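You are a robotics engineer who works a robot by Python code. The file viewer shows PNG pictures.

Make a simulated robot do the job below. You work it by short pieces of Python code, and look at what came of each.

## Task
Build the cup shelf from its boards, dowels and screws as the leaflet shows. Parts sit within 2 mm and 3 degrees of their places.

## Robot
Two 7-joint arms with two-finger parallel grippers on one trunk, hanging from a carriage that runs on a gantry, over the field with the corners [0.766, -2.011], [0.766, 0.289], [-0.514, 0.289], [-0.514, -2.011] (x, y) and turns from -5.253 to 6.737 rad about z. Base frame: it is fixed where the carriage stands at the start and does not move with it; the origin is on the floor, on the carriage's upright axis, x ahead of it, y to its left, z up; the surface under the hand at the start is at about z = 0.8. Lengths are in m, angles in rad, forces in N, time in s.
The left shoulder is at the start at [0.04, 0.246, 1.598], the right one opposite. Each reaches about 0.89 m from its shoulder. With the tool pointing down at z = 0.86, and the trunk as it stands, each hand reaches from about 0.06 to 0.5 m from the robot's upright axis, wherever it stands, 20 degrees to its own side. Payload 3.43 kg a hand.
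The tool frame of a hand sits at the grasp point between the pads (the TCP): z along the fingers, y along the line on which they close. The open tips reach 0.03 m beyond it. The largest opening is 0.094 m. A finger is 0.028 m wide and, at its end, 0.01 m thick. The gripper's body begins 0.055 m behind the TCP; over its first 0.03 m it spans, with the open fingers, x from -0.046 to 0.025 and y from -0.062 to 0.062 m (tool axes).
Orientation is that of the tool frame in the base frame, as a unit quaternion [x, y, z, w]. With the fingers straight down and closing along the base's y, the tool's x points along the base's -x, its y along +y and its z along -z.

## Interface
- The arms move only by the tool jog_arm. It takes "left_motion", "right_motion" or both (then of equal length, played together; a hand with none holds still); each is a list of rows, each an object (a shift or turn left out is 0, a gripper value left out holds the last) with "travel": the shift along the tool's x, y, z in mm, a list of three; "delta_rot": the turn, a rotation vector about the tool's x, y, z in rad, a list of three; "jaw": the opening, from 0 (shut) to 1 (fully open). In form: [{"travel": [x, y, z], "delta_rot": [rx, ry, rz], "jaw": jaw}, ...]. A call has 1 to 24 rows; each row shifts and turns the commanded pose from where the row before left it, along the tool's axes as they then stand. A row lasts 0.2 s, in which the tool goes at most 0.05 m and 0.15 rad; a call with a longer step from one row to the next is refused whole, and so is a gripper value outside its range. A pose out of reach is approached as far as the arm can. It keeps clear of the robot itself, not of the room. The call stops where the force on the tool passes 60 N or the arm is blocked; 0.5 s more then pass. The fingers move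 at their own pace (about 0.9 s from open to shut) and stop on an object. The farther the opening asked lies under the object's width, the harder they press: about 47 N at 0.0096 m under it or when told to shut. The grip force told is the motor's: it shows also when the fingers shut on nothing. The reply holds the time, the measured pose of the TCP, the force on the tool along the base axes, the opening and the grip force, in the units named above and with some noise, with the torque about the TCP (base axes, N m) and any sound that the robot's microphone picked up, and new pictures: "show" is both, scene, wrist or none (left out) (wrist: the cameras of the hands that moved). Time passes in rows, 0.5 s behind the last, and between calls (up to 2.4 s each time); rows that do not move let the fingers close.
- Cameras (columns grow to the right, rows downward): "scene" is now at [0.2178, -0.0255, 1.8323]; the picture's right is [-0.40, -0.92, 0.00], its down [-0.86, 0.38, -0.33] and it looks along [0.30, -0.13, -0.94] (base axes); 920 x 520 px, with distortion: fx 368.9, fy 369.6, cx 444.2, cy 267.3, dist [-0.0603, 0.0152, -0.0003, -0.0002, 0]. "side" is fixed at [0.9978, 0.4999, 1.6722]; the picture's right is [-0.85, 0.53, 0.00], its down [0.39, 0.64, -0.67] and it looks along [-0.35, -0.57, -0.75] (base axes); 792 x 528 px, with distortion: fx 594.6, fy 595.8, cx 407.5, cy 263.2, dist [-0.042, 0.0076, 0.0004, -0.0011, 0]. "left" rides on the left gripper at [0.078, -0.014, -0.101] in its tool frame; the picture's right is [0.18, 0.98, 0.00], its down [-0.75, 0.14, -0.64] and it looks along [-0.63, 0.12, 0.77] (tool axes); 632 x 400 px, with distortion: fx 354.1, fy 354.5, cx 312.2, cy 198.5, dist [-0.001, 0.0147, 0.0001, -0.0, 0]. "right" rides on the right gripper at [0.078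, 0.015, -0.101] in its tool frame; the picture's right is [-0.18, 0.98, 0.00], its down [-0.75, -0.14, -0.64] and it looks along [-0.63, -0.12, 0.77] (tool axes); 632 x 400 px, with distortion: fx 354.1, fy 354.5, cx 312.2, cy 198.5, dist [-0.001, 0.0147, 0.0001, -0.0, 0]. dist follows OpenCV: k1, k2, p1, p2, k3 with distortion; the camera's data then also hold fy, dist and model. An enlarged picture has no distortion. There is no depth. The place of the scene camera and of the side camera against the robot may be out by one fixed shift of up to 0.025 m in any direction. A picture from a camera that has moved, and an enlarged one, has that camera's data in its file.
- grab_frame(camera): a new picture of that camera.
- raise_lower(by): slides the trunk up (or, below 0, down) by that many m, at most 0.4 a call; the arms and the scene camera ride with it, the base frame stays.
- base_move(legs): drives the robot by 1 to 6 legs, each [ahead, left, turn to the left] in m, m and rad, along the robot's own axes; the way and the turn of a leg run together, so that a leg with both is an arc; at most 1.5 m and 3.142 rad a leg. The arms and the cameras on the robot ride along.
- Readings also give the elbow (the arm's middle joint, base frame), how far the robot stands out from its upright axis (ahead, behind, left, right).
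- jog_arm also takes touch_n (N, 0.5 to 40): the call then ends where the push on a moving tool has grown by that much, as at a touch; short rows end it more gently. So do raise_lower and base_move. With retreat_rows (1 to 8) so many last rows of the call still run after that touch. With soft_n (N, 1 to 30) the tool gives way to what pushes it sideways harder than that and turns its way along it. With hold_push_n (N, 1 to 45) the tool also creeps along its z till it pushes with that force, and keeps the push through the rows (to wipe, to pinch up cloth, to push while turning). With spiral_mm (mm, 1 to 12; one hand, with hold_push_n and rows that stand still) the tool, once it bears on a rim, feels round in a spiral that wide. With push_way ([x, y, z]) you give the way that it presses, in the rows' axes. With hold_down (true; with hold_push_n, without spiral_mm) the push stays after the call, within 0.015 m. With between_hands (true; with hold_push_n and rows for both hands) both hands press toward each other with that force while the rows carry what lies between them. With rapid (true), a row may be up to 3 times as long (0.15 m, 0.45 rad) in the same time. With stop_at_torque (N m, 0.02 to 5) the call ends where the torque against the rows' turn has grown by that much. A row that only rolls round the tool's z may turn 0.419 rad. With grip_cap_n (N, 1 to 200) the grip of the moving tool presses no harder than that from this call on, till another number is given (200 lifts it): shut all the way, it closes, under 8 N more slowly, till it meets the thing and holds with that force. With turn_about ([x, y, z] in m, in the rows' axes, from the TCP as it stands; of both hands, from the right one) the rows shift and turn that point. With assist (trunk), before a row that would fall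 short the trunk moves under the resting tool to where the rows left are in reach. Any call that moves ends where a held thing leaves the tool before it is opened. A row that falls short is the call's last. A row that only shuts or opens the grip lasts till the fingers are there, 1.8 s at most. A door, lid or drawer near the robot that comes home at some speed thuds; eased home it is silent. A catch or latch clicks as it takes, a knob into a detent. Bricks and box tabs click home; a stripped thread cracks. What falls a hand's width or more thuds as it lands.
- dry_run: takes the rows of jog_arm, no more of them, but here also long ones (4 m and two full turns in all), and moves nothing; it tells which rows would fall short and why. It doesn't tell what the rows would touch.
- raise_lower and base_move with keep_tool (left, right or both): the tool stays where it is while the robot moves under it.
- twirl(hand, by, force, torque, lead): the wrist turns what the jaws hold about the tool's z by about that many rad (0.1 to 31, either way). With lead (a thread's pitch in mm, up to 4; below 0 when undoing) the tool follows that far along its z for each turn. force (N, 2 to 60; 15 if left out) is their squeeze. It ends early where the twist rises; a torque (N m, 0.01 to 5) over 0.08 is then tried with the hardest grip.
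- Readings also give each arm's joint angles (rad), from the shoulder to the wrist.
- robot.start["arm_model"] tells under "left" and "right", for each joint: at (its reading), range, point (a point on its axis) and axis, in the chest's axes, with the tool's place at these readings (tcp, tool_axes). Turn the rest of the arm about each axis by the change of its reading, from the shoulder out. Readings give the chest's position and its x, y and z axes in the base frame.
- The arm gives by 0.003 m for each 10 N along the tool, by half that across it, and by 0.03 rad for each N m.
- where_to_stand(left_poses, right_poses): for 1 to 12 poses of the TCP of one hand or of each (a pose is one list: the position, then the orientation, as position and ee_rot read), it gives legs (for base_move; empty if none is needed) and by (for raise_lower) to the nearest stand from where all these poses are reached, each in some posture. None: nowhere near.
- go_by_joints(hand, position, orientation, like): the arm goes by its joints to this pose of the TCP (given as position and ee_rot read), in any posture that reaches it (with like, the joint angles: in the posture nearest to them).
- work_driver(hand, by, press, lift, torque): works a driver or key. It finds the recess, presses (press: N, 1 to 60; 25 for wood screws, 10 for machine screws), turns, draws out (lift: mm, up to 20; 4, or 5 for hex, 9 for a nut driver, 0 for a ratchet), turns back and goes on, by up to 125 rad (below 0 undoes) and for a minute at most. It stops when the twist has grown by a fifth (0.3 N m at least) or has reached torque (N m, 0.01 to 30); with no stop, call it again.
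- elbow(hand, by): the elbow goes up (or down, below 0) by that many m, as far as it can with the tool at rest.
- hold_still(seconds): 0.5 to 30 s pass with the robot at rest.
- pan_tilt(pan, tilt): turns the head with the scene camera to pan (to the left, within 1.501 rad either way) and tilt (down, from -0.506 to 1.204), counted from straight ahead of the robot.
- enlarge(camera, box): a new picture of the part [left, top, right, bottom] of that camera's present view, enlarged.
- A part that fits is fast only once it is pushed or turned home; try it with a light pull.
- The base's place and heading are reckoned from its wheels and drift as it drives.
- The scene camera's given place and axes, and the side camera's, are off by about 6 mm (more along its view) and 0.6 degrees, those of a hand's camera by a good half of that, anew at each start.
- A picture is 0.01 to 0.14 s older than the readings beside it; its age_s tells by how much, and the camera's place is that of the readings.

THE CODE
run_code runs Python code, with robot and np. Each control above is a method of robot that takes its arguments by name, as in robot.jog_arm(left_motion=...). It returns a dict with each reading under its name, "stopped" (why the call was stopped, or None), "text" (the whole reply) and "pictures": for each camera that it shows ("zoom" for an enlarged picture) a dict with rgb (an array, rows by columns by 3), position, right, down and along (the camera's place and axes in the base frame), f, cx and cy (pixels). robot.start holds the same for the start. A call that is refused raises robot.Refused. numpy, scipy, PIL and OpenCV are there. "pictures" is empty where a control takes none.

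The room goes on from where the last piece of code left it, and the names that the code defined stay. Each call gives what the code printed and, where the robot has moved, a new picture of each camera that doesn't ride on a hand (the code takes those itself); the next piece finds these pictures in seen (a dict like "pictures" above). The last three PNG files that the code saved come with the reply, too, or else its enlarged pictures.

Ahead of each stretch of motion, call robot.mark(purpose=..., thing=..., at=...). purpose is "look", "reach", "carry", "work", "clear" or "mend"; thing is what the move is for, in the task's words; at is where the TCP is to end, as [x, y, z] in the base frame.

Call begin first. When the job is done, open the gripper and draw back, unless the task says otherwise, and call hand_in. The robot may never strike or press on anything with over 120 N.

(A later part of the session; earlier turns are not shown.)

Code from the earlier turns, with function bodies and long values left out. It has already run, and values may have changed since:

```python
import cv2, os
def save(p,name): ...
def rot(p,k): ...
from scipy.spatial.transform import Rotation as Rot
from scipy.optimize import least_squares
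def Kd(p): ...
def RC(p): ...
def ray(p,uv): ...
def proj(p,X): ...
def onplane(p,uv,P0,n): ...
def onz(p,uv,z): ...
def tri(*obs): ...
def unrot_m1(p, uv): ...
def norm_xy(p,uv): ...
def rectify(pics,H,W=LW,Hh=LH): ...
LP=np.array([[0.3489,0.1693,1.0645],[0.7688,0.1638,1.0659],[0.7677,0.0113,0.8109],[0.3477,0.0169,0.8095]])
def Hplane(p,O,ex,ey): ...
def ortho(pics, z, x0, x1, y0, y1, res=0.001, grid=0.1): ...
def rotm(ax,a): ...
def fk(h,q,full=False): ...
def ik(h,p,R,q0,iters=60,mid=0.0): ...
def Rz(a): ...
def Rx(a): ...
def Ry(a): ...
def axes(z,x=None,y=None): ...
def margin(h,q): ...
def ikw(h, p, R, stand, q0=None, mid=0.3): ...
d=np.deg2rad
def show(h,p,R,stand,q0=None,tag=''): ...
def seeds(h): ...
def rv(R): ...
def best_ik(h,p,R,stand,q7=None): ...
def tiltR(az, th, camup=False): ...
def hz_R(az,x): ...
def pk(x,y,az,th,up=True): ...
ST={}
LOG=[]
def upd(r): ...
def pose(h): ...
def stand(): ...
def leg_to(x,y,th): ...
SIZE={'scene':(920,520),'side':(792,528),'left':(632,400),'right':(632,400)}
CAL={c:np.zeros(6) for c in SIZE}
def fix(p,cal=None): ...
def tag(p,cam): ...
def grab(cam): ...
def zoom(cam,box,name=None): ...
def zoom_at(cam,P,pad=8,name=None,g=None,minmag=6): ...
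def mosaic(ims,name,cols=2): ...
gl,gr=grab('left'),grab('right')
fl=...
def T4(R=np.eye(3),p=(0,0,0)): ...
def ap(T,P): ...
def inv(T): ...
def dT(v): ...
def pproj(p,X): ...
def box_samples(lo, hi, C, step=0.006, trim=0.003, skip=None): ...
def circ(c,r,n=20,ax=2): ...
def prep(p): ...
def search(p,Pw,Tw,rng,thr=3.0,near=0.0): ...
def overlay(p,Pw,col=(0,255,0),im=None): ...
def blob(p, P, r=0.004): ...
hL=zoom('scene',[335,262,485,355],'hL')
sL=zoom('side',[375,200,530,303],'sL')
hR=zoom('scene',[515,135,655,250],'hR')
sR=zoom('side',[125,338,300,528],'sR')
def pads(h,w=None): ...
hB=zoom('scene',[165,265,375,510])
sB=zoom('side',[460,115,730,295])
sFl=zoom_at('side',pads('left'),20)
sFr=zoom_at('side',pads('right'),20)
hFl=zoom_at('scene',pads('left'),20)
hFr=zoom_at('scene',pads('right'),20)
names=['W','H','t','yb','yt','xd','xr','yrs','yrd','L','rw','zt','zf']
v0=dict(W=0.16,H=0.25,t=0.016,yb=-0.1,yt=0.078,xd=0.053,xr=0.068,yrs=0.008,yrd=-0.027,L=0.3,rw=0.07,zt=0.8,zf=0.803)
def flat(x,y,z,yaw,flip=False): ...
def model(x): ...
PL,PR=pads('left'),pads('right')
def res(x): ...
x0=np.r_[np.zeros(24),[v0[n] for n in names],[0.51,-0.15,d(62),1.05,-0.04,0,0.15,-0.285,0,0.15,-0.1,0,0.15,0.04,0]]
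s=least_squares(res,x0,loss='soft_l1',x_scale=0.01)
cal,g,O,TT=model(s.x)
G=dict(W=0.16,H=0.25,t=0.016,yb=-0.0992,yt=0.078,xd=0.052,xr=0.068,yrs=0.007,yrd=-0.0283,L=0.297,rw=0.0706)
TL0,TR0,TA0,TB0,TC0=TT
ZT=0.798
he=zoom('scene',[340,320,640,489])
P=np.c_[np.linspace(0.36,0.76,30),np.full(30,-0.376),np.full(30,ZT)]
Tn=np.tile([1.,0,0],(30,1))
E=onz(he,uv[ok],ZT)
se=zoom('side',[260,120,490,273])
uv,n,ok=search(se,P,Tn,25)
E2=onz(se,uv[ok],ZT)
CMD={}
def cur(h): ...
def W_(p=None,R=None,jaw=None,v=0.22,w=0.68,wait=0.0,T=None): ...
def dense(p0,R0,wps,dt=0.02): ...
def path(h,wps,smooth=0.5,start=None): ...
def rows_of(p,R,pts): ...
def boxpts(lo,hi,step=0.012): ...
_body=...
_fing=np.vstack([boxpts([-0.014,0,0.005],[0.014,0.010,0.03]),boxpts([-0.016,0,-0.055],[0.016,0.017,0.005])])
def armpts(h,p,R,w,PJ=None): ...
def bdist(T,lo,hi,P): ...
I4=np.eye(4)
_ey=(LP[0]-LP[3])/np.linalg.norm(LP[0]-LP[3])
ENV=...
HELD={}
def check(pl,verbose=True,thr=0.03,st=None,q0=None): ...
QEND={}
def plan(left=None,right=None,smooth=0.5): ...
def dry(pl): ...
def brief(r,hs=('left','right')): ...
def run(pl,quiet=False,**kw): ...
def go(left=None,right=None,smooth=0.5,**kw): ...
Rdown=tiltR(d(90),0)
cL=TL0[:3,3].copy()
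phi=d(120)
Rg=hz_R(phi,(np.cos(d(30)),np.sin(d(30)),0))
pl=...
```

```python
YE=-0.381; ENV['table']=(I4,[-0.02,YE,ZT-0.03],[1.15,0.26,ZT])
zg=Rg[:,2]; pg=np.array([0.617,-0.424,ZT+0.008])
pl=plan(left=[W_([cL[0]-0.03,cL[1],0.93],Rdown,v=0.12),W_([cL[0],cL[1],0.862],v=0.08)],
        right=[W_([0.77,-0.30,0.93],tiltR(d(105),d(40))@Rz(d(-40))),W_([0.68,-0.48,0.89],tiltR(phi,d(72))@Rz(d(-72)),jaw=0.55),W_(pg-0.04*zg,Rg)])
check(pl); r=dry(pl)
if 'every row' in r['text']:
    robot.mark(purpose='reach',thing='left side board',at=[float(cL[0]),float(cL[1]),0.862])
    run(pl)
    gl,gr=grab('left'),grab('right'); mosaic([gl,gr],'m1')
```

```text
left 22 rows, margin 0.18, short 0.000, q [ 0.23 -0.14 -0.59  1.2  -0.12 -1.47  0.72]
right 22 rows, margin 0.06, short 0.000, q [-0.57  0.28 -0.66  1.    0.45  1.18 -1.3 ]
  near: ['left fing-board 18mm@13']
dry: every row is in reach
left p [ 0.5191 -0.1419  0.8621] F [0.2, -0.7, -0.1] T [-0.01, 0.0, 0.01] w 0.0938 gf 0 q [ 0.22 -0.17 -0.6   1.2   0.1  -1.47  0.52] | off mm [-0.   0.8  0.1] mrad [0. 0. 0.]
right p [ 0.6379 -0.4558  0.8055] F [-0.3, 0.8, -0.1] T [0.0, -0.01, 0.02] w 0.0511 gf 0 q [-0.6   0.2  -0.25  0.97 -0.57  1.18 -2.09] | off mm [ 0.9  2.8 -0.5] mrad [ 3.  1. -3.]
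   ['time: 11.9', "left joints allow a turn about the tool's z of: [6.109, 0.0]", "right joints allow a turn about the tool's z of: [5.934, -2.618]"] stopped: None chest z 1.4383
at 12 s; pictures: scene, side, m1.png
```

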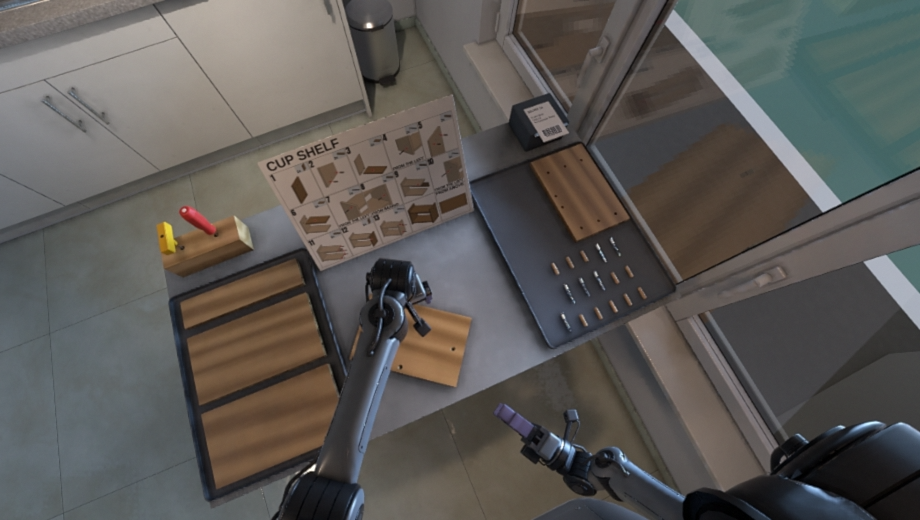

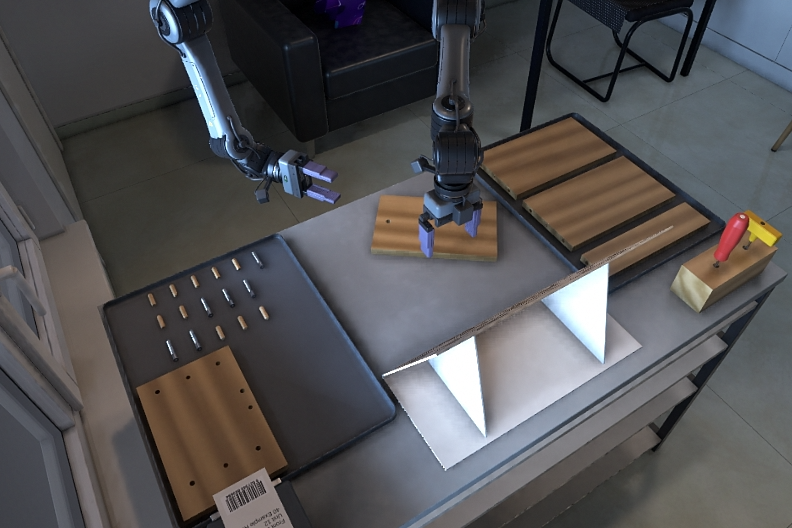

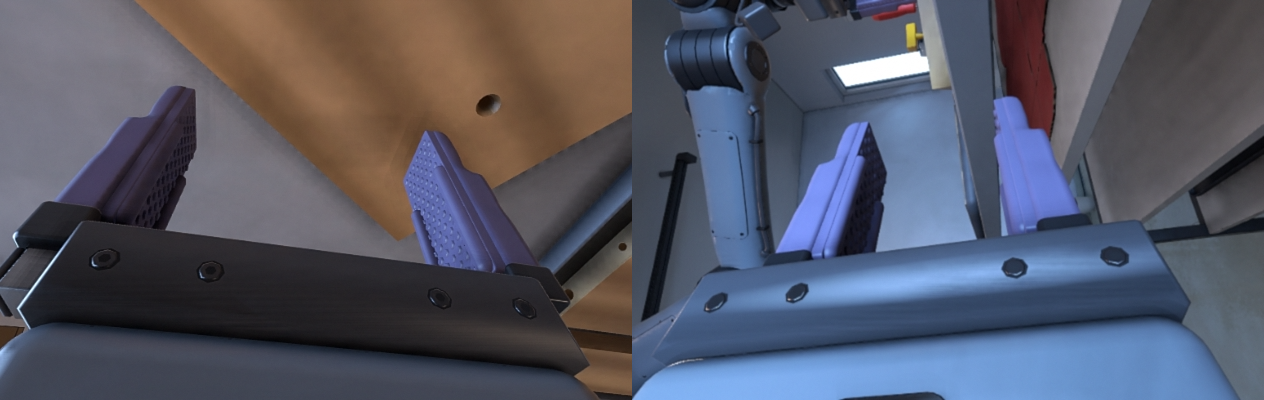

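```python
print(LOG[-1]['text'])
def side_model(kind):
    # frame: X back, Y top, Z from left side to right side; origin on the inner face
    t=G['t'];W=G['W']/2;H=G['H']/2
    lo,hi=([-W,-H,-t],[W,H,0]) if kind=='L' else ([-W,-H,0],[W,H,t])
    s=1 if kind=='L' else -1
    scr=[(0,G['yb']),(0,G['yt']),(G['xr'],G['yrs'])]; dow=[(sx*G['xd'],y) for y in (G['yb'],G['yt']) for sx in (-1,1)]+[(G['xr'],G['yrd'])]
    holes=[((x,y,0),0.004,2,s) for x,y in dow]+[((x,y,0),0.00375,2,s) for x,y in scr]+[((x,y,-s*t),0.00525,2,-s) for x,y in scr]
    return dict(boxes=[(lo,hi)],holes=holes)
def samples(M,C,step=0.006):
    P=[];Tn=[];Wt=[]
    for lo,hi in M['boxes']:
        a,b=box_samples(lo,hi,C,step);P.append(a);Tn.append(b);Wt.append(np.ones(len(a)))
    for c,r,ax,sg in M.get('holes',[]):
        v=C-np.array(c)
        if sg*v[ax]>0.2*np.linalg.norm(v): a,b=circ(c,r,16,ax);P.append(a);Tn.append(b);Wt.append(np.ones(len(a)))
    P,Tn=np.vstack(P),np.vstack(Tn); keep=np.ones(len(P),bool)
    for lo,hi in M['boxes']+M.get('occ',[]):   # hidden by the model's own boxes
        lo=np.array(lo)+2e-4;hi=np.array(hi)-2e-4; D=C-P; D[np.abs(D)<1e-9]=1e-9
        t1=(lo-P)/D;t2=(hi-P)/D; tn=np.minimum(t1,t2).max(1);tf=np.maximum(t1,t2).min(1); keep&=~((tn<tf)&(tf>0)&(tn<1))
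    return P[keep],Tn[keep]
def robot_mask(p,Pw):
    uv=np.clip(np.round(pproj(p,Pw)).astype(int),0,np.array(p['rgb'].shape[1::-1])-1)
    if 'wood' not in p:
        im=p['rgb'].astype(float); wd=((im[...,0]-im[...,2])>0.16*(im[...,0]+8))&(im[...,0]>25); p['wood']=cv2.dilate(wd.astype(np.uint8),np.ones((5,5)))>0
        p['blue']=cv2.dilate((((im[...,2]-im[...,1])>0.22*(im[...,2]+8))&(im[...,0]>0.8*im[...,1])).astype(np.uint8),np.ones((7,7)))>0
    return uv
def corr(p,M,T,rng,step=0.006,near=0.0,thr=3.0):
    Po,To=samples(M,ap(inv(T),p['position']),step); Pw=ap(T,Po)
    uv,n,ok=search(p,Pw,To@T[:3,:3].T,rng,thr=thr,near=near); robot_mask(p,Pw[:1])
    i=np.clip(np.round(uv).astype(int),0,np.array(p['rgb'].shape[1::-1])-1); ok&=p['wood'][i[:,1],i[:,0]]&~p['blue'][i[:,1],i[:,0]]
    return Po[ok],uv[ok],n[ok]
def fitpose(pics,M,T,dof=(2,3,4),rngs=(12,6,3,2),step=0.006,prior=None,verbose=True,name=None):
    # dof index: 0-2 rotation about world axes (at the object's origin), 3-5 shift
    pics=[fix(p) for p in pics]; T0=T.copy(); dof=list(dof); x=np.zeros(len(dof))
    def mk(x):
        v=np.zeros(6);v[dof]=x; return T4(Rot.from_rotvec(v[:3]).as_matrix()@T0[:3,:3],T0[:3,3]+v[3:])
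    for rng in rngs:
        Cs=[corr(p,M,mk(x),rng,step,near=0.5) for p in pics]
        def f(x):
            T=mk(x); r=[((pproj(p,ap(T,Po))-uv)*n).sum(1) for p,(Po,uv,n) in zip(pics,Cs)]
            r.append(x/np.array([0.3,0.3,0.3,0.05,0.05,0.05] if prior is None else prior)[dof]*0.5); return np.concatenate(r)
        s=least_squares(f,x,loss='cauchy',f_scale=max(0.5,rng/5),x_scale=0.001); x=s.x
    T=mk(x)
    if verbose:
        for p,(Po,uv,n) in zip(pics,Cs):
            e=((pproj(p,ap(T,Po))-uv)*n).sum(1); print('  ',p['cam'],len(e),'pts, median |e| %.2f px'%(np.median(np.abs(e)) if len(e) else -1))
        print('  pose',T[:3,3],'euler zyx deg',np.round(Rot.from_matrix(T[:3,:3]).as_euler('ZYX',degrees=True),2))
    if name: mosaic([overlay(p,ap(T,samples(M,ap(inv(T),p['position']),step)[0])) for p in pics],name)
    return T
ML,MR=side_model('L'),side_model('R')
def corners(M,T): return ap(T,np.vstack([np.array(np.meshgrid(*zip(lo,hi))).reshape(3,-1).T for lo,hi in M['boxes']]))
gh,gs=grab('scene'),grab('side')
a=onz(gh,(454.5,349),0.814); b=onz(gh,(400.5,367),0.814); c=onz(gl,(488,105),0.814); print(a,b,c)
yaw=np.arctan2(*(c-a)[1::-1])-np.pi/2; TL=flat(0,0,ZT,yaw,True); TL[:2,3]=a[:2]-ap(TL,[0,G['yb'],0])[:2]
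pics=[zoom_at('scene',corners(ML,TL)),zoom_at('side',corners(ML,TL)),gl]
TL=fitpose(pics,ML,TL,name='m1')
for nm,T,M in (('R',TR0,MR),):
    fitpose([zoom_at('scene',corners(M,T)),zoom_at('side',corners(M,T))],M,T)
```

```text
time: 11.9
left_position: [0.5191, -0.1419, 0.8621]
left_ee_rot: [0.707, -0.707, 0.0, 0.0]
left_wrist_force: [0.2, -0.7, -0.1]
left_wrist_torque: [-0.01, 0.0, 0.01]
left_grip_width: 0.0938
left_grip_force: 0.1
left_joint angles: [0.218, -0.166, -0.604, 1.196, 0.098, -1.466, 0.525]
left_elbow: [0.3188, -0.4367, 1.1197]
right_position: [0.6379, -0.4558, 0.8055]
right_ee_rot: [-0.682, -0.182, 0.182, 0.684]
right_wrist_force: [-0.3, 0.8, -0.1]
right_wrist_torque: [0.0, -0.01, 0.02]
right_grip_width: 0.0511
right_grip_force: 0.0
right_joint angles: [-0.599, 0.195, -0.248, 0.972, -0.569, 1.175, -2.089]
right_elbow: [0.7975, -0.6961, 1.1467]
left joints allow a turn about the tool's z of: [6.109, 0.0]
right joints allow a turn about the tool's z of: [5.934, -2.618]
trunk travel left (down, up): [-0.591, 0.19]
robot x, y, heading: [0.4926, -0.5736, 1.568]
stands out: [0.482, 0.198, 0.312, 0.369]
chest position: [0.4897, -0.5723, 1.4383]
chest axes: [[0.0011, 1.0, 0.0], [-1.0, 0.0011, 0.0001], [0.0001, 0.0, 1.0]]
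head pan, tilt: [-0.414, 1.237]
[ 0.585  -0.2751  0.814 ] [ 0.4572 -0.2638  0.814 ] [ 0.4419 -0.1646  0.814 ]
   scene 115 pts, median |e| 1.05 px
   side 110 pts, median |e| 0.21 px
   left 15 pts, median |e| 0.47 px
  pose [ 0.5034 -0.2129  0.798 ] euler zyx deg [-126.97    0.   -180.  ]
   scene 242 pts, median |e| 0.20 px
   side 225 pts, median |e| 0.20 px
  pose [ 1.0547 -0.0289  0.8172] euler zyx deg [179.91   0.   180.  ]
at 12 s; pictures: m1.png
```

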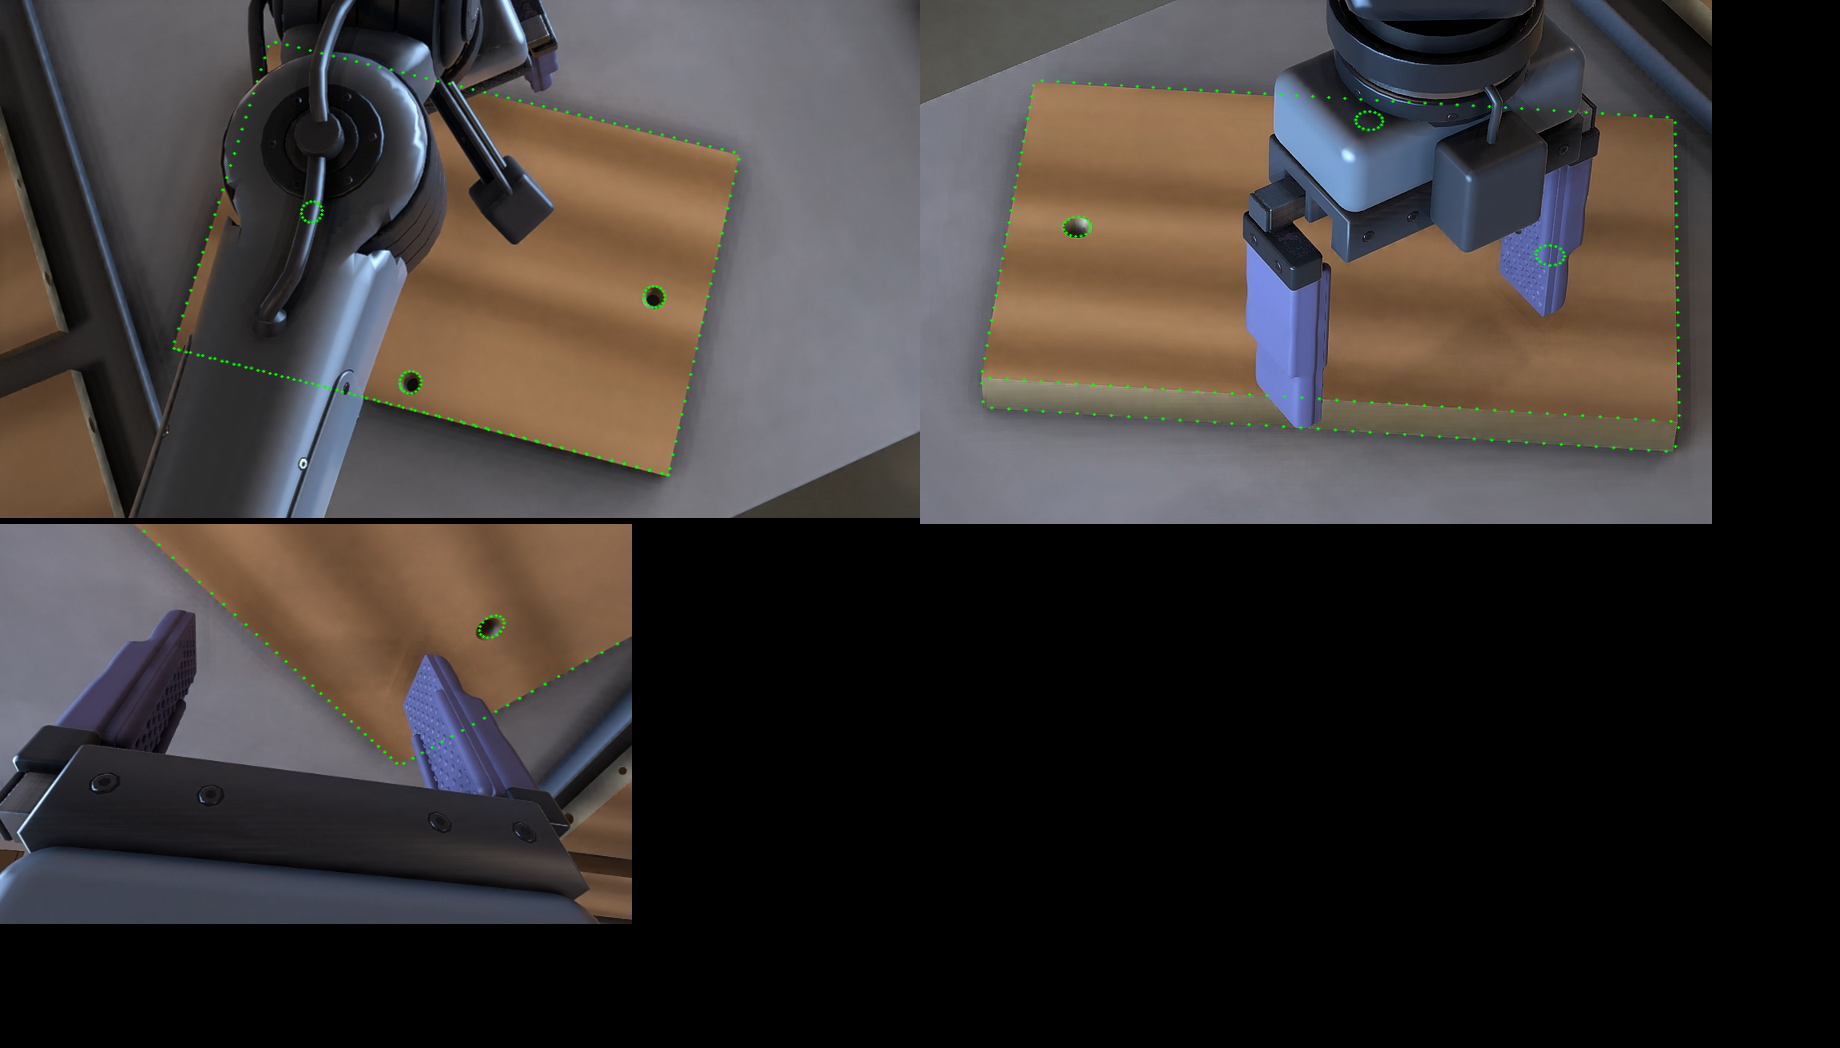

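```python
CD=[]   # calibration data: (pictures, model, pose, stand id)
SID=0
gl_z=[zoom('left',[130,0,430,190]),zoom('left',[380,40,632,200])]
CD.append((pics[:2]+gl_z,ML,TL.copy(),SID))
cL=TL[:3,3].copy(); ENV['board']=(TL,[-0.08,-0.125,-0.016],[0.08,0.125,0])
pl=plan(left=[W_([cL[0],cL[1],0.856],v=0.12),W_([cL[0],cL[1],0.847],v=0.04)]); check(pl)
dry(plan(left=[W_([cL[0],cL[1],0.846]),W_([0.545,-0.334,0.846])]))
robot.mark(purpose='reach',thing='left side board',at=[float(cL[0]),float(cL[1]),0.845])
run(pl)
T2=fitpose([zoom_at('scene',corners(ML,TL)),zoom_at('side',corners(ML,TL))],ML,TL)
if np.linalg.norm(T2[:3,3]-TL[:3,3])<0.004:
    r=go(left=[W_(cur('left')[0]-[0,0,0.008],v=0.008)],touch_n=5,smooth=0.1)
    print(grab('left')['C0'])
```

```text
left 7 rows, margin 0.25, short 0.000, q [ 0.05 -0.04 -0.68  1.41 -0.   -1.48  0.69]
  near: ['left fing-board 3mm@6', 'left fing-table 19mm@6']
dry: every row is in reach
left p [ 0.5029 -0.213   0.8458] F [0.4, -0.8, -0.6] T [0.01, -0.01, 0.0] w 0.0938 gf 0 q [ 0.04 -0.05 -0.69  1.41  0.14 -1.48  0.56] | off mm [-0.5 -0.1 -1.2] mrad [0. 0. 0.]
   ['time: 13.4', "left joints allow a turn about the tool's z of: [6.109, -1.396]"] stopped: None chest z 1.4383
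   scene 47 pts, median |e| 0.52 px
   side 139 pts, median |e| 0.21 px
  pose [ 0.5035 -0.2129  0.798 ] euler zyx deg [-126.92    0.   -180.  ]
left p [ 0.5018 -0.2134  0.8456] F [0.3, -0.4, -0.2] T [0.0, 0.0, 0.01] w 0.0938 gf 0 q [ 0.04 -0.05 -0.69  1.4   0.14 -1.47  0.56] | off mm [-1.6 -0.5  6.6] mrad [0. 0. 0.]
   ['time: 14.6', "left joints allow a turn about the tool's z of: [6.109, -1.222]", "stopped in row 3 (left hand): the force on the tool changed by as much as was asked; the commanded pose now lies on the row's line, as far along as the tool got"] stopped: stopped in row 3 (left hand): the force on the tool changed by as much as was asked; the commanded pose now lies on the row's line, as far along as the tool got chest z 1.4383
[ 0.5171 -0.2917  0.9478]
at 15 s; pictures: scene, side, 101_zoom.png, 105_zoom.png, 107_zoom.png
```

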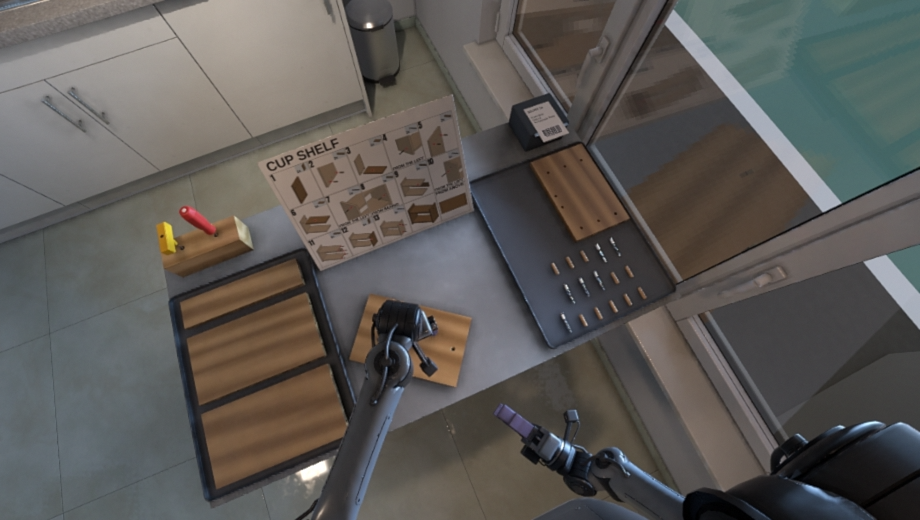

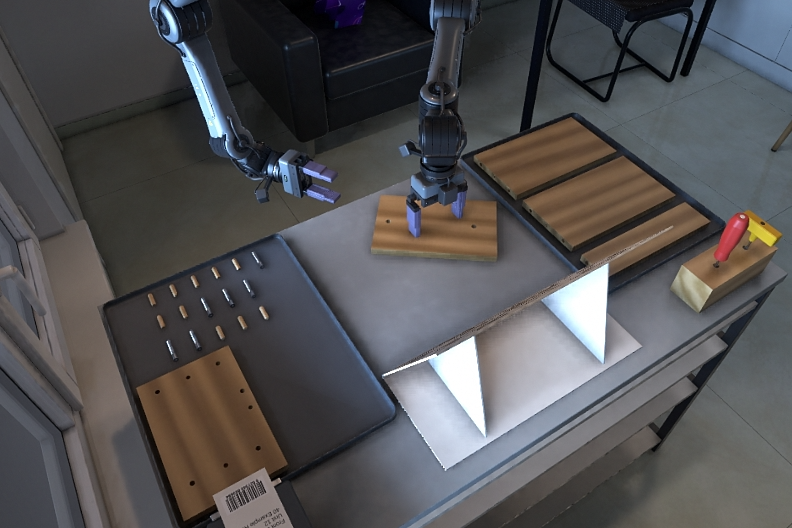

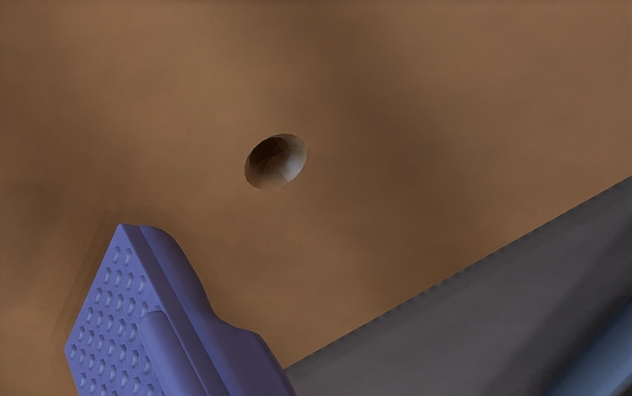

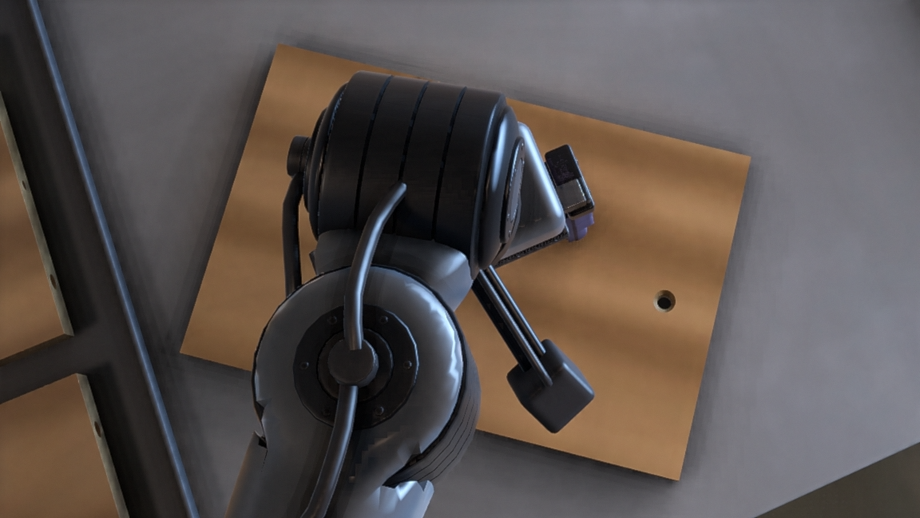

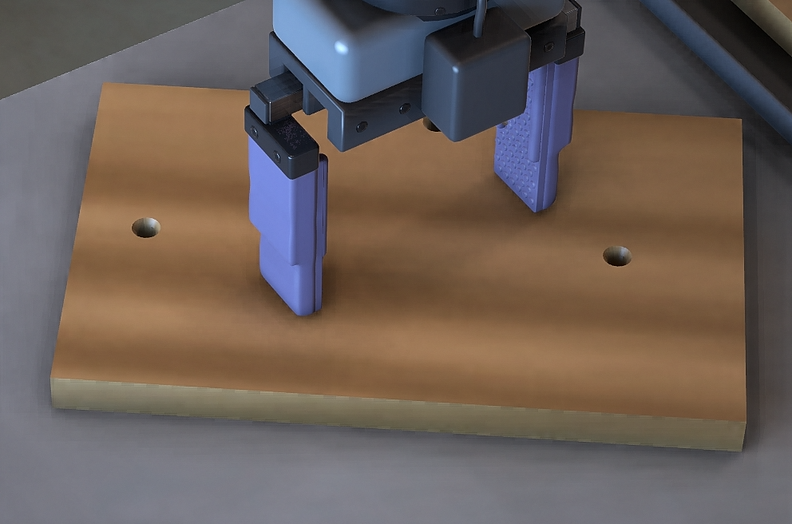

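```python
p0,R0=pose('left'); CMD['left']=(np.array([cL[0],cL[1],0.8458]),Rdown)
robot.mark(purpose='work',thing='left side board',at=[0.545,-0.334,0.846])
pl=plan(left=[W_(wait=0.4),W_([0.545,-0.334,0.8458],v=0.07)]); check(pl)
r=run(pl,hold_push_n=14); print(r['text'])
TL=TL.copy(); TL[:2,3]=[0.545,-0.334]
pics=[zoom_at('scene',corners(ML,TL),20),zoom_at('side',corners(ML,TL),20)]
mosaic([overlay(p,ap(TL,samples(ML,ap(inv(TL),p['position']))[0])) for p in pics],'m1')
```

```text
left 14 rows, margin 0.35, short 0.000, q [-0.05  0.06 -1.    1.57  0.12 -1.48  0.88]
  near: ['left fing-board 2mm@0', 'left fing-table 18mm@0']
left p [ 0.5447 -0.3307  0.8455] F [-2.5, 4.9, 13.9] T [-0.04, 0.04, 0.02] w 0.0938 gf 0 q [-0.06  0.05 -1.02  1.56  0.29 -1.48  0.73] | off mm [-0.3  3.3 -0.3] mrad [3. 0. 0.]
   ['time: 17.8', "left joints allow a turn about the tool's z of: [6.283, -1.745]"] stopped: None chest z 1.439
time: 17.8
left_position: [0.5447, -0.3307, 0.8455]
left_ee_rot: [-0.707, 0.707, 0.001, 0.001]
left_wrist_force: [-2.5, 4.9, 13.9]
left_wrist_torque: [-0.04, 0.04, 0.02]
left_grip_width: 0.0938
left_grip_force: 0.1
left_joint angles: [-0.059, 0.049, -1.019, 1.557, 0.291, -1.48, 0.73]
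left_elbow: [0.2551, -0.5323, 1.0955]
right_position: [0.6377, -0.4565, 0.8066]
right_ee_rot: [-0.682, -0.183, 0.183, 0.684]
right_wrist_force: [0.5, 0.5, 0.4]
right_wrist_torque: [-0.01, 0.04, -0.02]
right_grip_width: 0.0511
right_grip_force: 0.0
right_joint angles: [-0.6, 0.194, -0.246, 0.974, -0.569, 1.173, -2.087]
right_elbow: [0.794, -0.6937, 1.1491]
left joints allow a turn about the tool's z of: [6.283, -1.745]
trunk travel left (down, up): [-0.591, 0.19]
robot x, y, heading: [0.4925, -0.5735, 1.568]
stands out: [0.296, 0.198, 0.319, 0.368]
chest position: [0.4902, -0.5713, 1.439]
chest axes: [[0.0011, 1.0, 0.0011], [-1.0, 0.0011, 0.0003], [0.0003, -0.0011, 1.0]]
head pan, tilt: [-0.414, 1.237]
at 18 s; pictures: scene, side, m1.png
```

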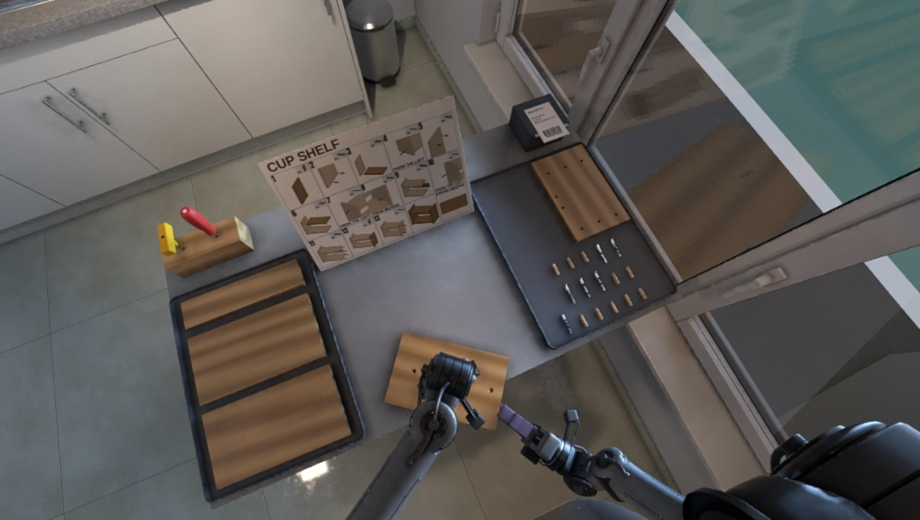

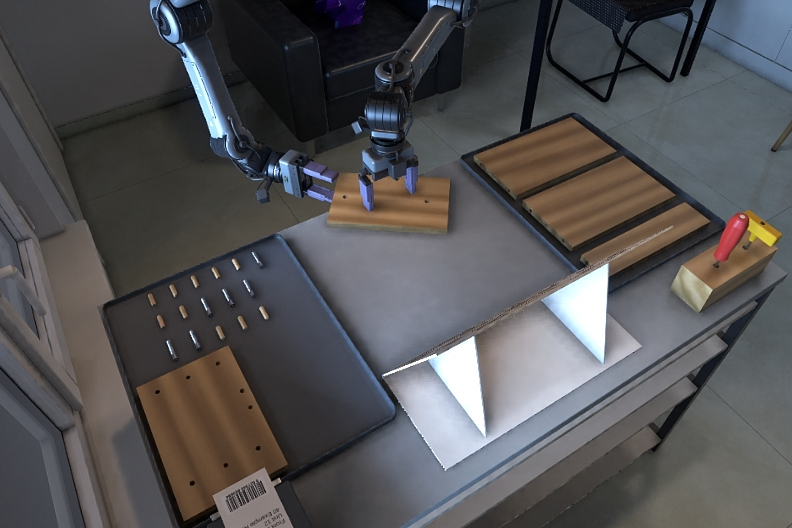

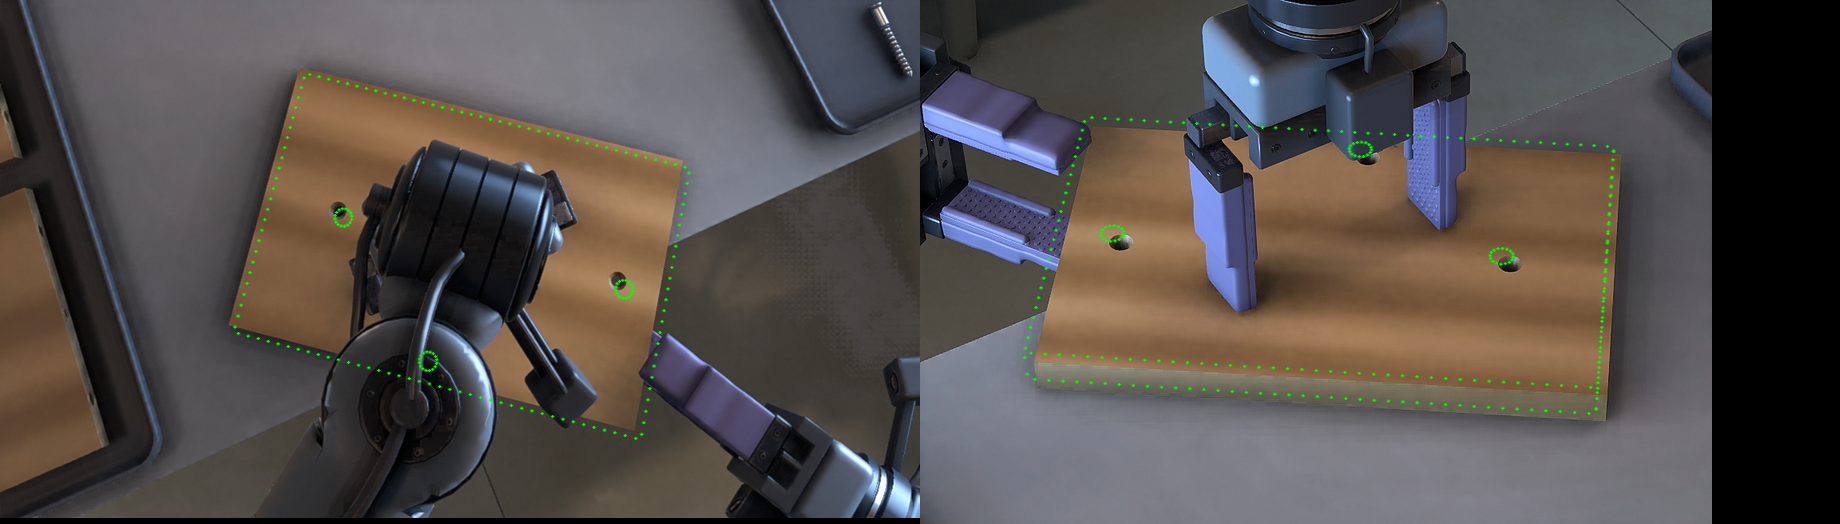

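```python
TL=fitpose(pics,ML,TL,rngs=(16,8,4,2)); CD.append((pics+[zoom('right',[200,0,520,200]),zoom('left',[100,0,632,250])],ML,TL.copy(),SID))
ZT=0.800; ENV['table']=(I4,[-0.02,YE,ZT-0.03],[1.15,0.26,ZT]); TL[2,3]=ZT
ENV.pop('board')
topdir=np.arctan2(TL[1,1],TL[0,1]); phi=(topdir+np.pi/2)/2; print(np.rad2deg([topdir,phi]))
Rg=tiltR(phi,d(90))@Rz(d(-90)); zg=Rg[:,2]
tip=ap(TL,[0.024,-0.085,-0.008]); pg=tip-0.03*zg; print(tip,pg)
CMD['left']=(pose('left')[0]+[0,-0.002,-0.004],Rdown)
pl=plan(left=[W_(cur('left')[0]+[-0.01,0.005,0.05],v=0.12),W_([0.26,-0.27,0.97])],right=[W_(wait=0.4),W_(pg,Rg,v=0.06)])
check(pl); dry(pl)
robot.mark(purpose='reach',thing='left side board',at=[float(v) for v in pg])
run(pl)
T2=fitpose([zoom_at('scene',corners(ML,TL)),zoom_at('side',corners(ML,TL))],ML,T4(TL[:3,:3],TL[:3,3]-[0,0,0.002]))
mosaic([grab('right'),zoom_at('side',pads('right'),25)],'m1')
```

```text
scene 58 pts, median |e| 0.33 px
   side 112 pts, median |e| 0.38 px
  pose [ 0.5444 -0.3276  0.798 ] euler zyx deg [-126.73    0.   -180.  ]
[143.2669 116.6335]
[ 0.5982 -0.3977  0.808 ] [ 0.6116 -0.4245  0.808 ]
left 12 rows, margin 0.21, short 0.000, q [-0.36  0.16 -0.2   2.17  0.36 -1.79 -0.1 ]
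right 12 rows, margin 0.54, short 0.000, q [-0.58  0.2  -0.48  1.06  0.09  1.12 -1.6 ]
  near: ['right fing-table 10mm@7', 'left fing-table 16mm@0']
dry: every row is in reach
left p [ 0.2607 -0.2709  0.9684] F [0.3, -0.4, -0.7] T [-0.04, 0.0, 0.02] w 0.0938 gf 0 q [-0.38 -0.06  0.03  2.17 -0.2  -1.78  0.15] | off mm [ 0.7 -0.9 -1.6] mrad [0. 0. 0.]
right p [ 0.6142 -0.4239  0.809 ] F [0.2, -0.6, 0.2] T [0.0, -0.01, 0.0] w 0.0511 gf 0 q [-0.58  0.12 -0.2   1.01 -0.54  1.1  -2.08] | off mm [2.6 0.6 1. ] mrad [ 3. -2.  3.]
   ['time: 21.2', "left joints allow a turn about the tool's z of: [0.0, -3.316]", "right joints allow a turn about the tool's z of: [5.934, -2.443]"] stopped: None chest z 1.4388
   scene 55 pts, median |e| 0.35 px
   side 122 pts, median |e| 0.32 px
  pose [ 0.5447 -0.329   0.798 ] euler zyx deg [-126.71    0.    180.  ]
at 21 s; pictures: scene, side, m1.png
```

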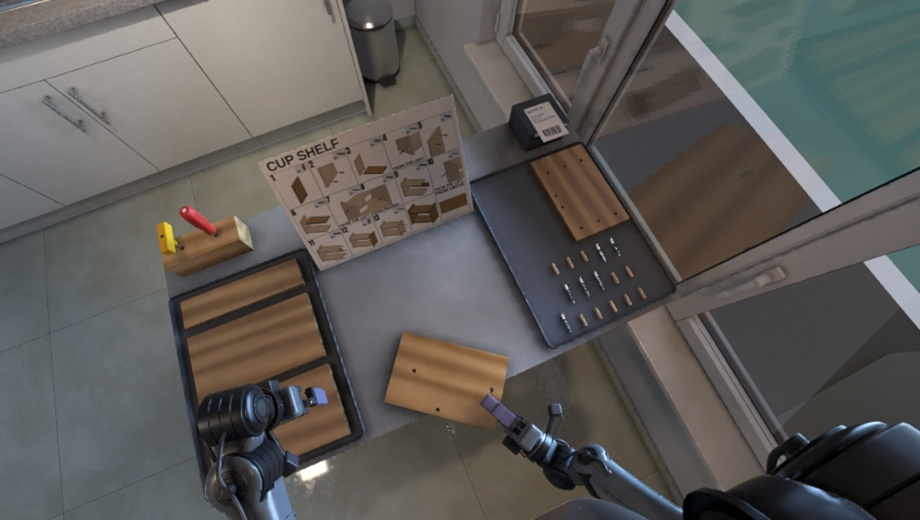

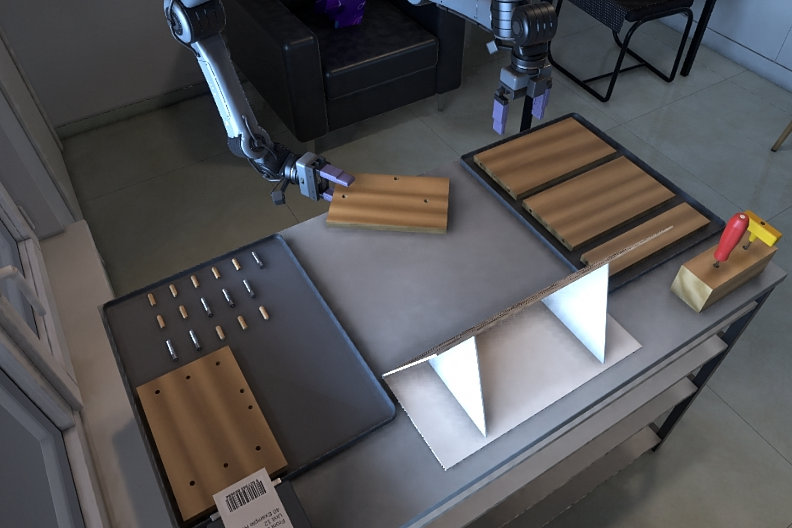

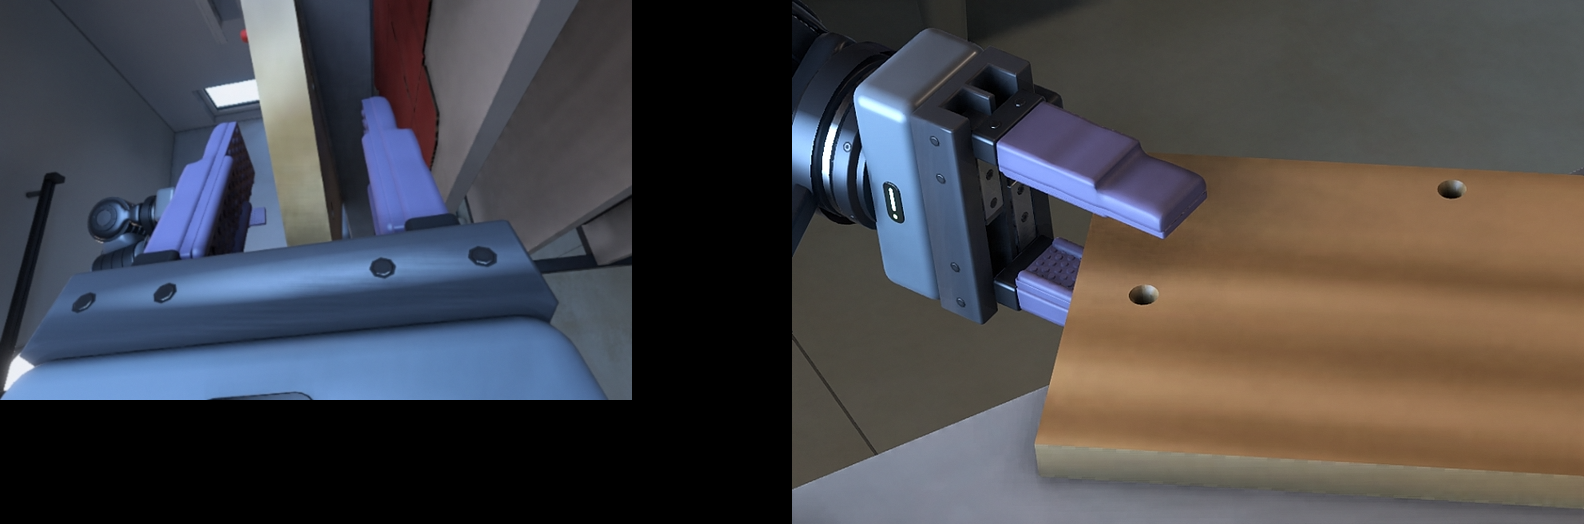

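```python
def grip(h,j,**kw):
    r=upd(robot.jog_arm(**{h+'_motion':[{'jaw':float(j)}]},**kw)); brief(r,[h]); return r
grip('right',0)
Tb=T2.copy(); Tb[2,3]=ZT
INH=inv(T4(pose('right')[1],pose('right')[0]))@Tb; print(INH)
HELD['right']=ap(INH,boxpts(*ML['boxes'][0],0.02))
robot.mark(purpose='carry',thing='left side board',at=[0.60,-0.43,0.808])
go(right=[W_(cur('right')[0]+[0,0,0.03],v=0.05),W_(wait=0.6)])
def handT(h): return T4(pose(h)[1],pose(h)[0])
Tb=handT('right')@INH
pics=[zoom_at('scene',corners(ML,Tb)),zoom_at('side',corners(ML,Tb))]
Tf=fitpose(pics,ML,Tb,dof=range(6),name='m1'); print(np.rad2deg(rv(Tf[:3,:3]@Tb[:3,:3].T)),Tf[:3,3]-Tb[:3,3])
```

```text
right p [ 0.6137 -0.4238  0.8087] F [-0.1, 0.2, -0.2] T [0.01, 0.03, 0.01] w 0.0200 gf 47 q [-0.58  0.11 -0.2   1.   -0.53  1.1  -2.07] | off mm [2.1 0.7 0.7] mrad [ 1.  0. -5.]
   ['time: 22.4', "right joints allow a turn about the tool's z of: [5.934, -2.443]"] stopped: None chest z 1.4388
[[-0.8913 -0.4535 -0.0003 -0.0199]
 [-0.0009  0.0011  1.      0.0089]
 [-0.4535  0.8913 -0.0014  0.1155]
 [ 0.      0.      0.      1.    ]]
right p [ 0.6129 -0.4237  0.8392] F [-0.5, -1.1, -4.6] T [-0.42, -0.32, 0.0] w 0.0200 gf 47 q [-0.69  0.11 -0.15  1.2  -0.54  1.   -2.05] | off mm [1.3 0.8 1.2] mrad [ 4.  1. -3.]
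   ['time: 25.1', "right joints allow a turn about the tool's z of: [5.585, -2.269]"] stopped: None chest z 1.4388
   scene 118 pts, median |e| 0.13 px
   side 179 pts, median |e| 0.08 px
  pose [ 0.544  -0.33    0.8272] euler zyx deg [-126.81    0.29 -179.99]
[ 0.0698 -0.221  -0.2529] [ 0.0004 -0.0009 -0.0036]
at 25 s; pictures: scene, side, m1.png
```

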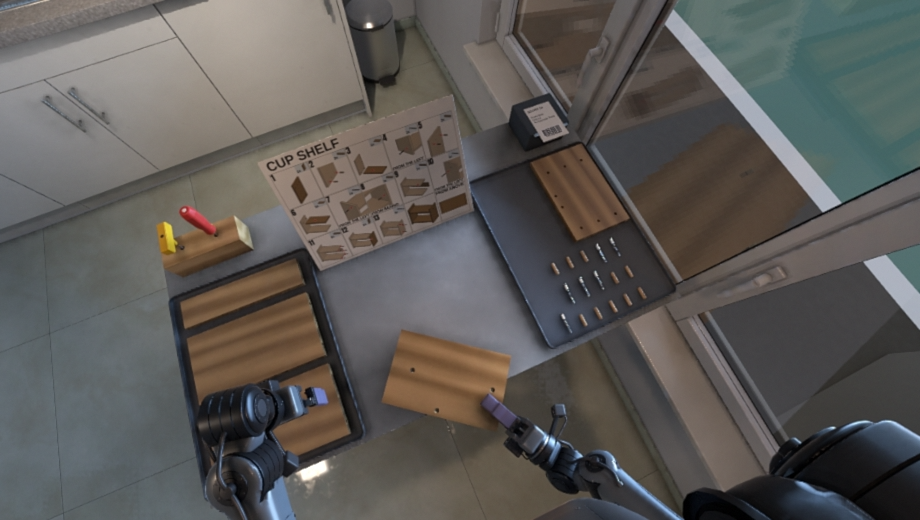

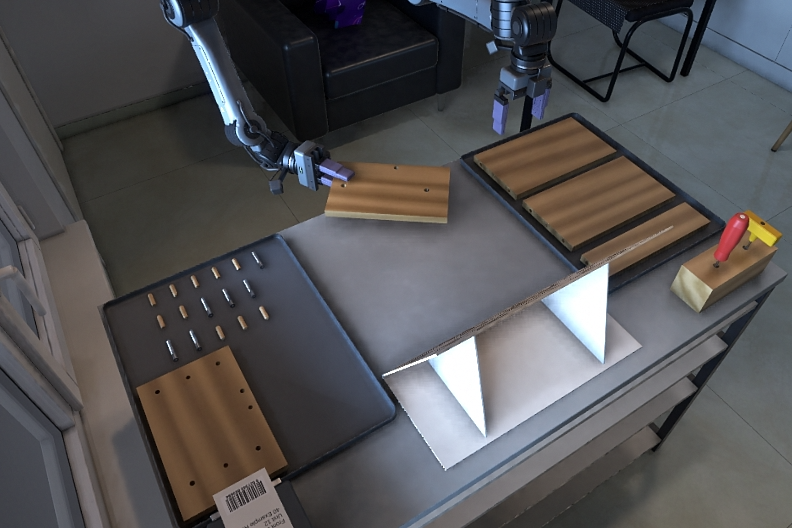

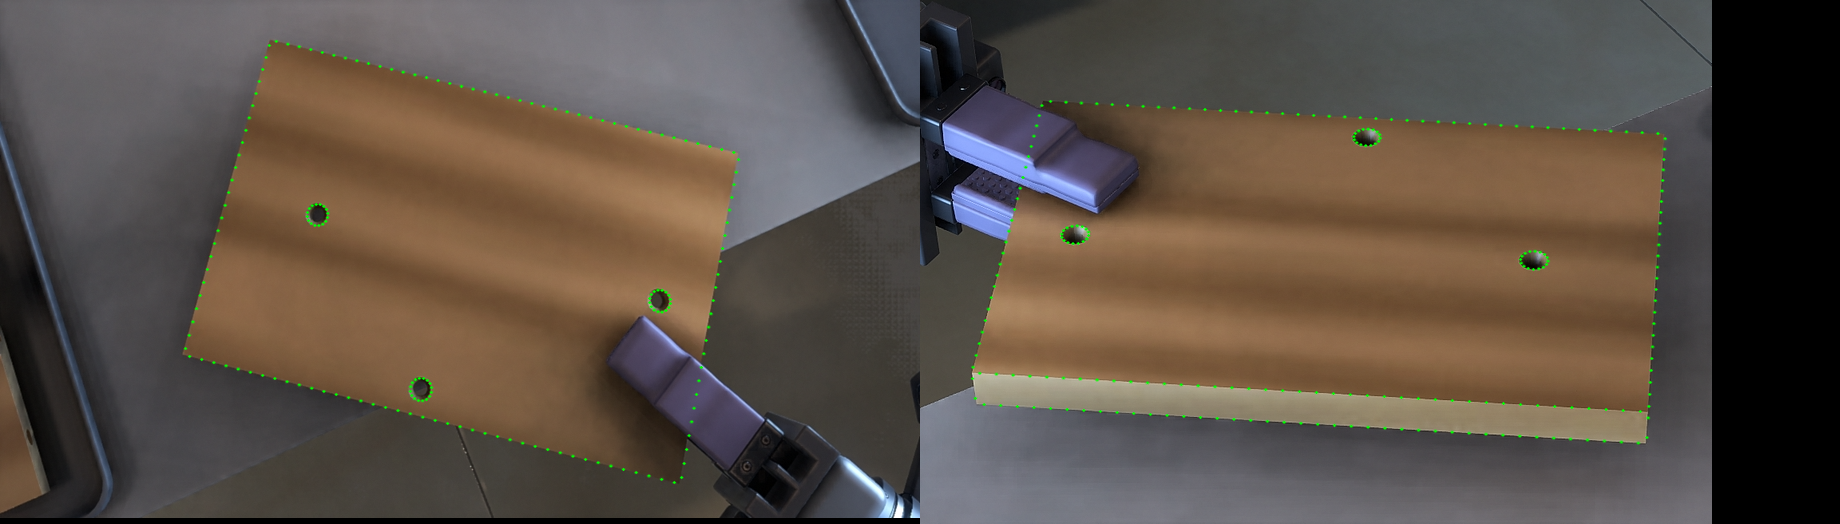

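```python
Tt=T4(np.eye(3),[0.535,YE-0.058+0.125,ZT+0.016]); Th=Tt@inv(INH); pe,Re=Th[:3,3],Th[:3,:3]
Re=tiltR(np.arctan2(Re[1,2],Re[0,2]),d(90))@Rz(d(90)); pe[2]=ZT+0.008; print(pe,Re)
p0,R0=cur('right')
pm=(p0+pe)/2; 
wp=[W_([p0[0]+0.005,p0[1],0.90],R0@Rz(d(30))),W_([pm[0]+0.015,pm[1],0.95],R0@Rz(d(70))),W_([pm[0]+0.015,pm[1],0.95],R0@Rz(d(110))),W_([pe[0]+0.01,pe[1],0.90],R0@Rz(d(150))),W_(pe+[0,0,0.025],Re),W_(pe+[0,0,0.006],v=0.05)]
for a in wp: a['w']=0.73
pl=plan(right=wp,smooth=0.4); check(pl); r=dry(pl)
```

```text
[ 0.5697 -0.426   0.808 ] [[-0.8913 -0.     -0.4535]
 [-0.4535  0.      0.8913]
 [-0.      1.     -0.    ]]
right 26 rows, margin 0.15, short 0.000, q [-0.6   0.08 -0.32  1.05 -0.34  1.07  1.15]
  near: ['right held-table 7mm@25', 'right fing-table 12mm@24']
dry: every row is in reach
at 25 s; pictures: scene, side
```

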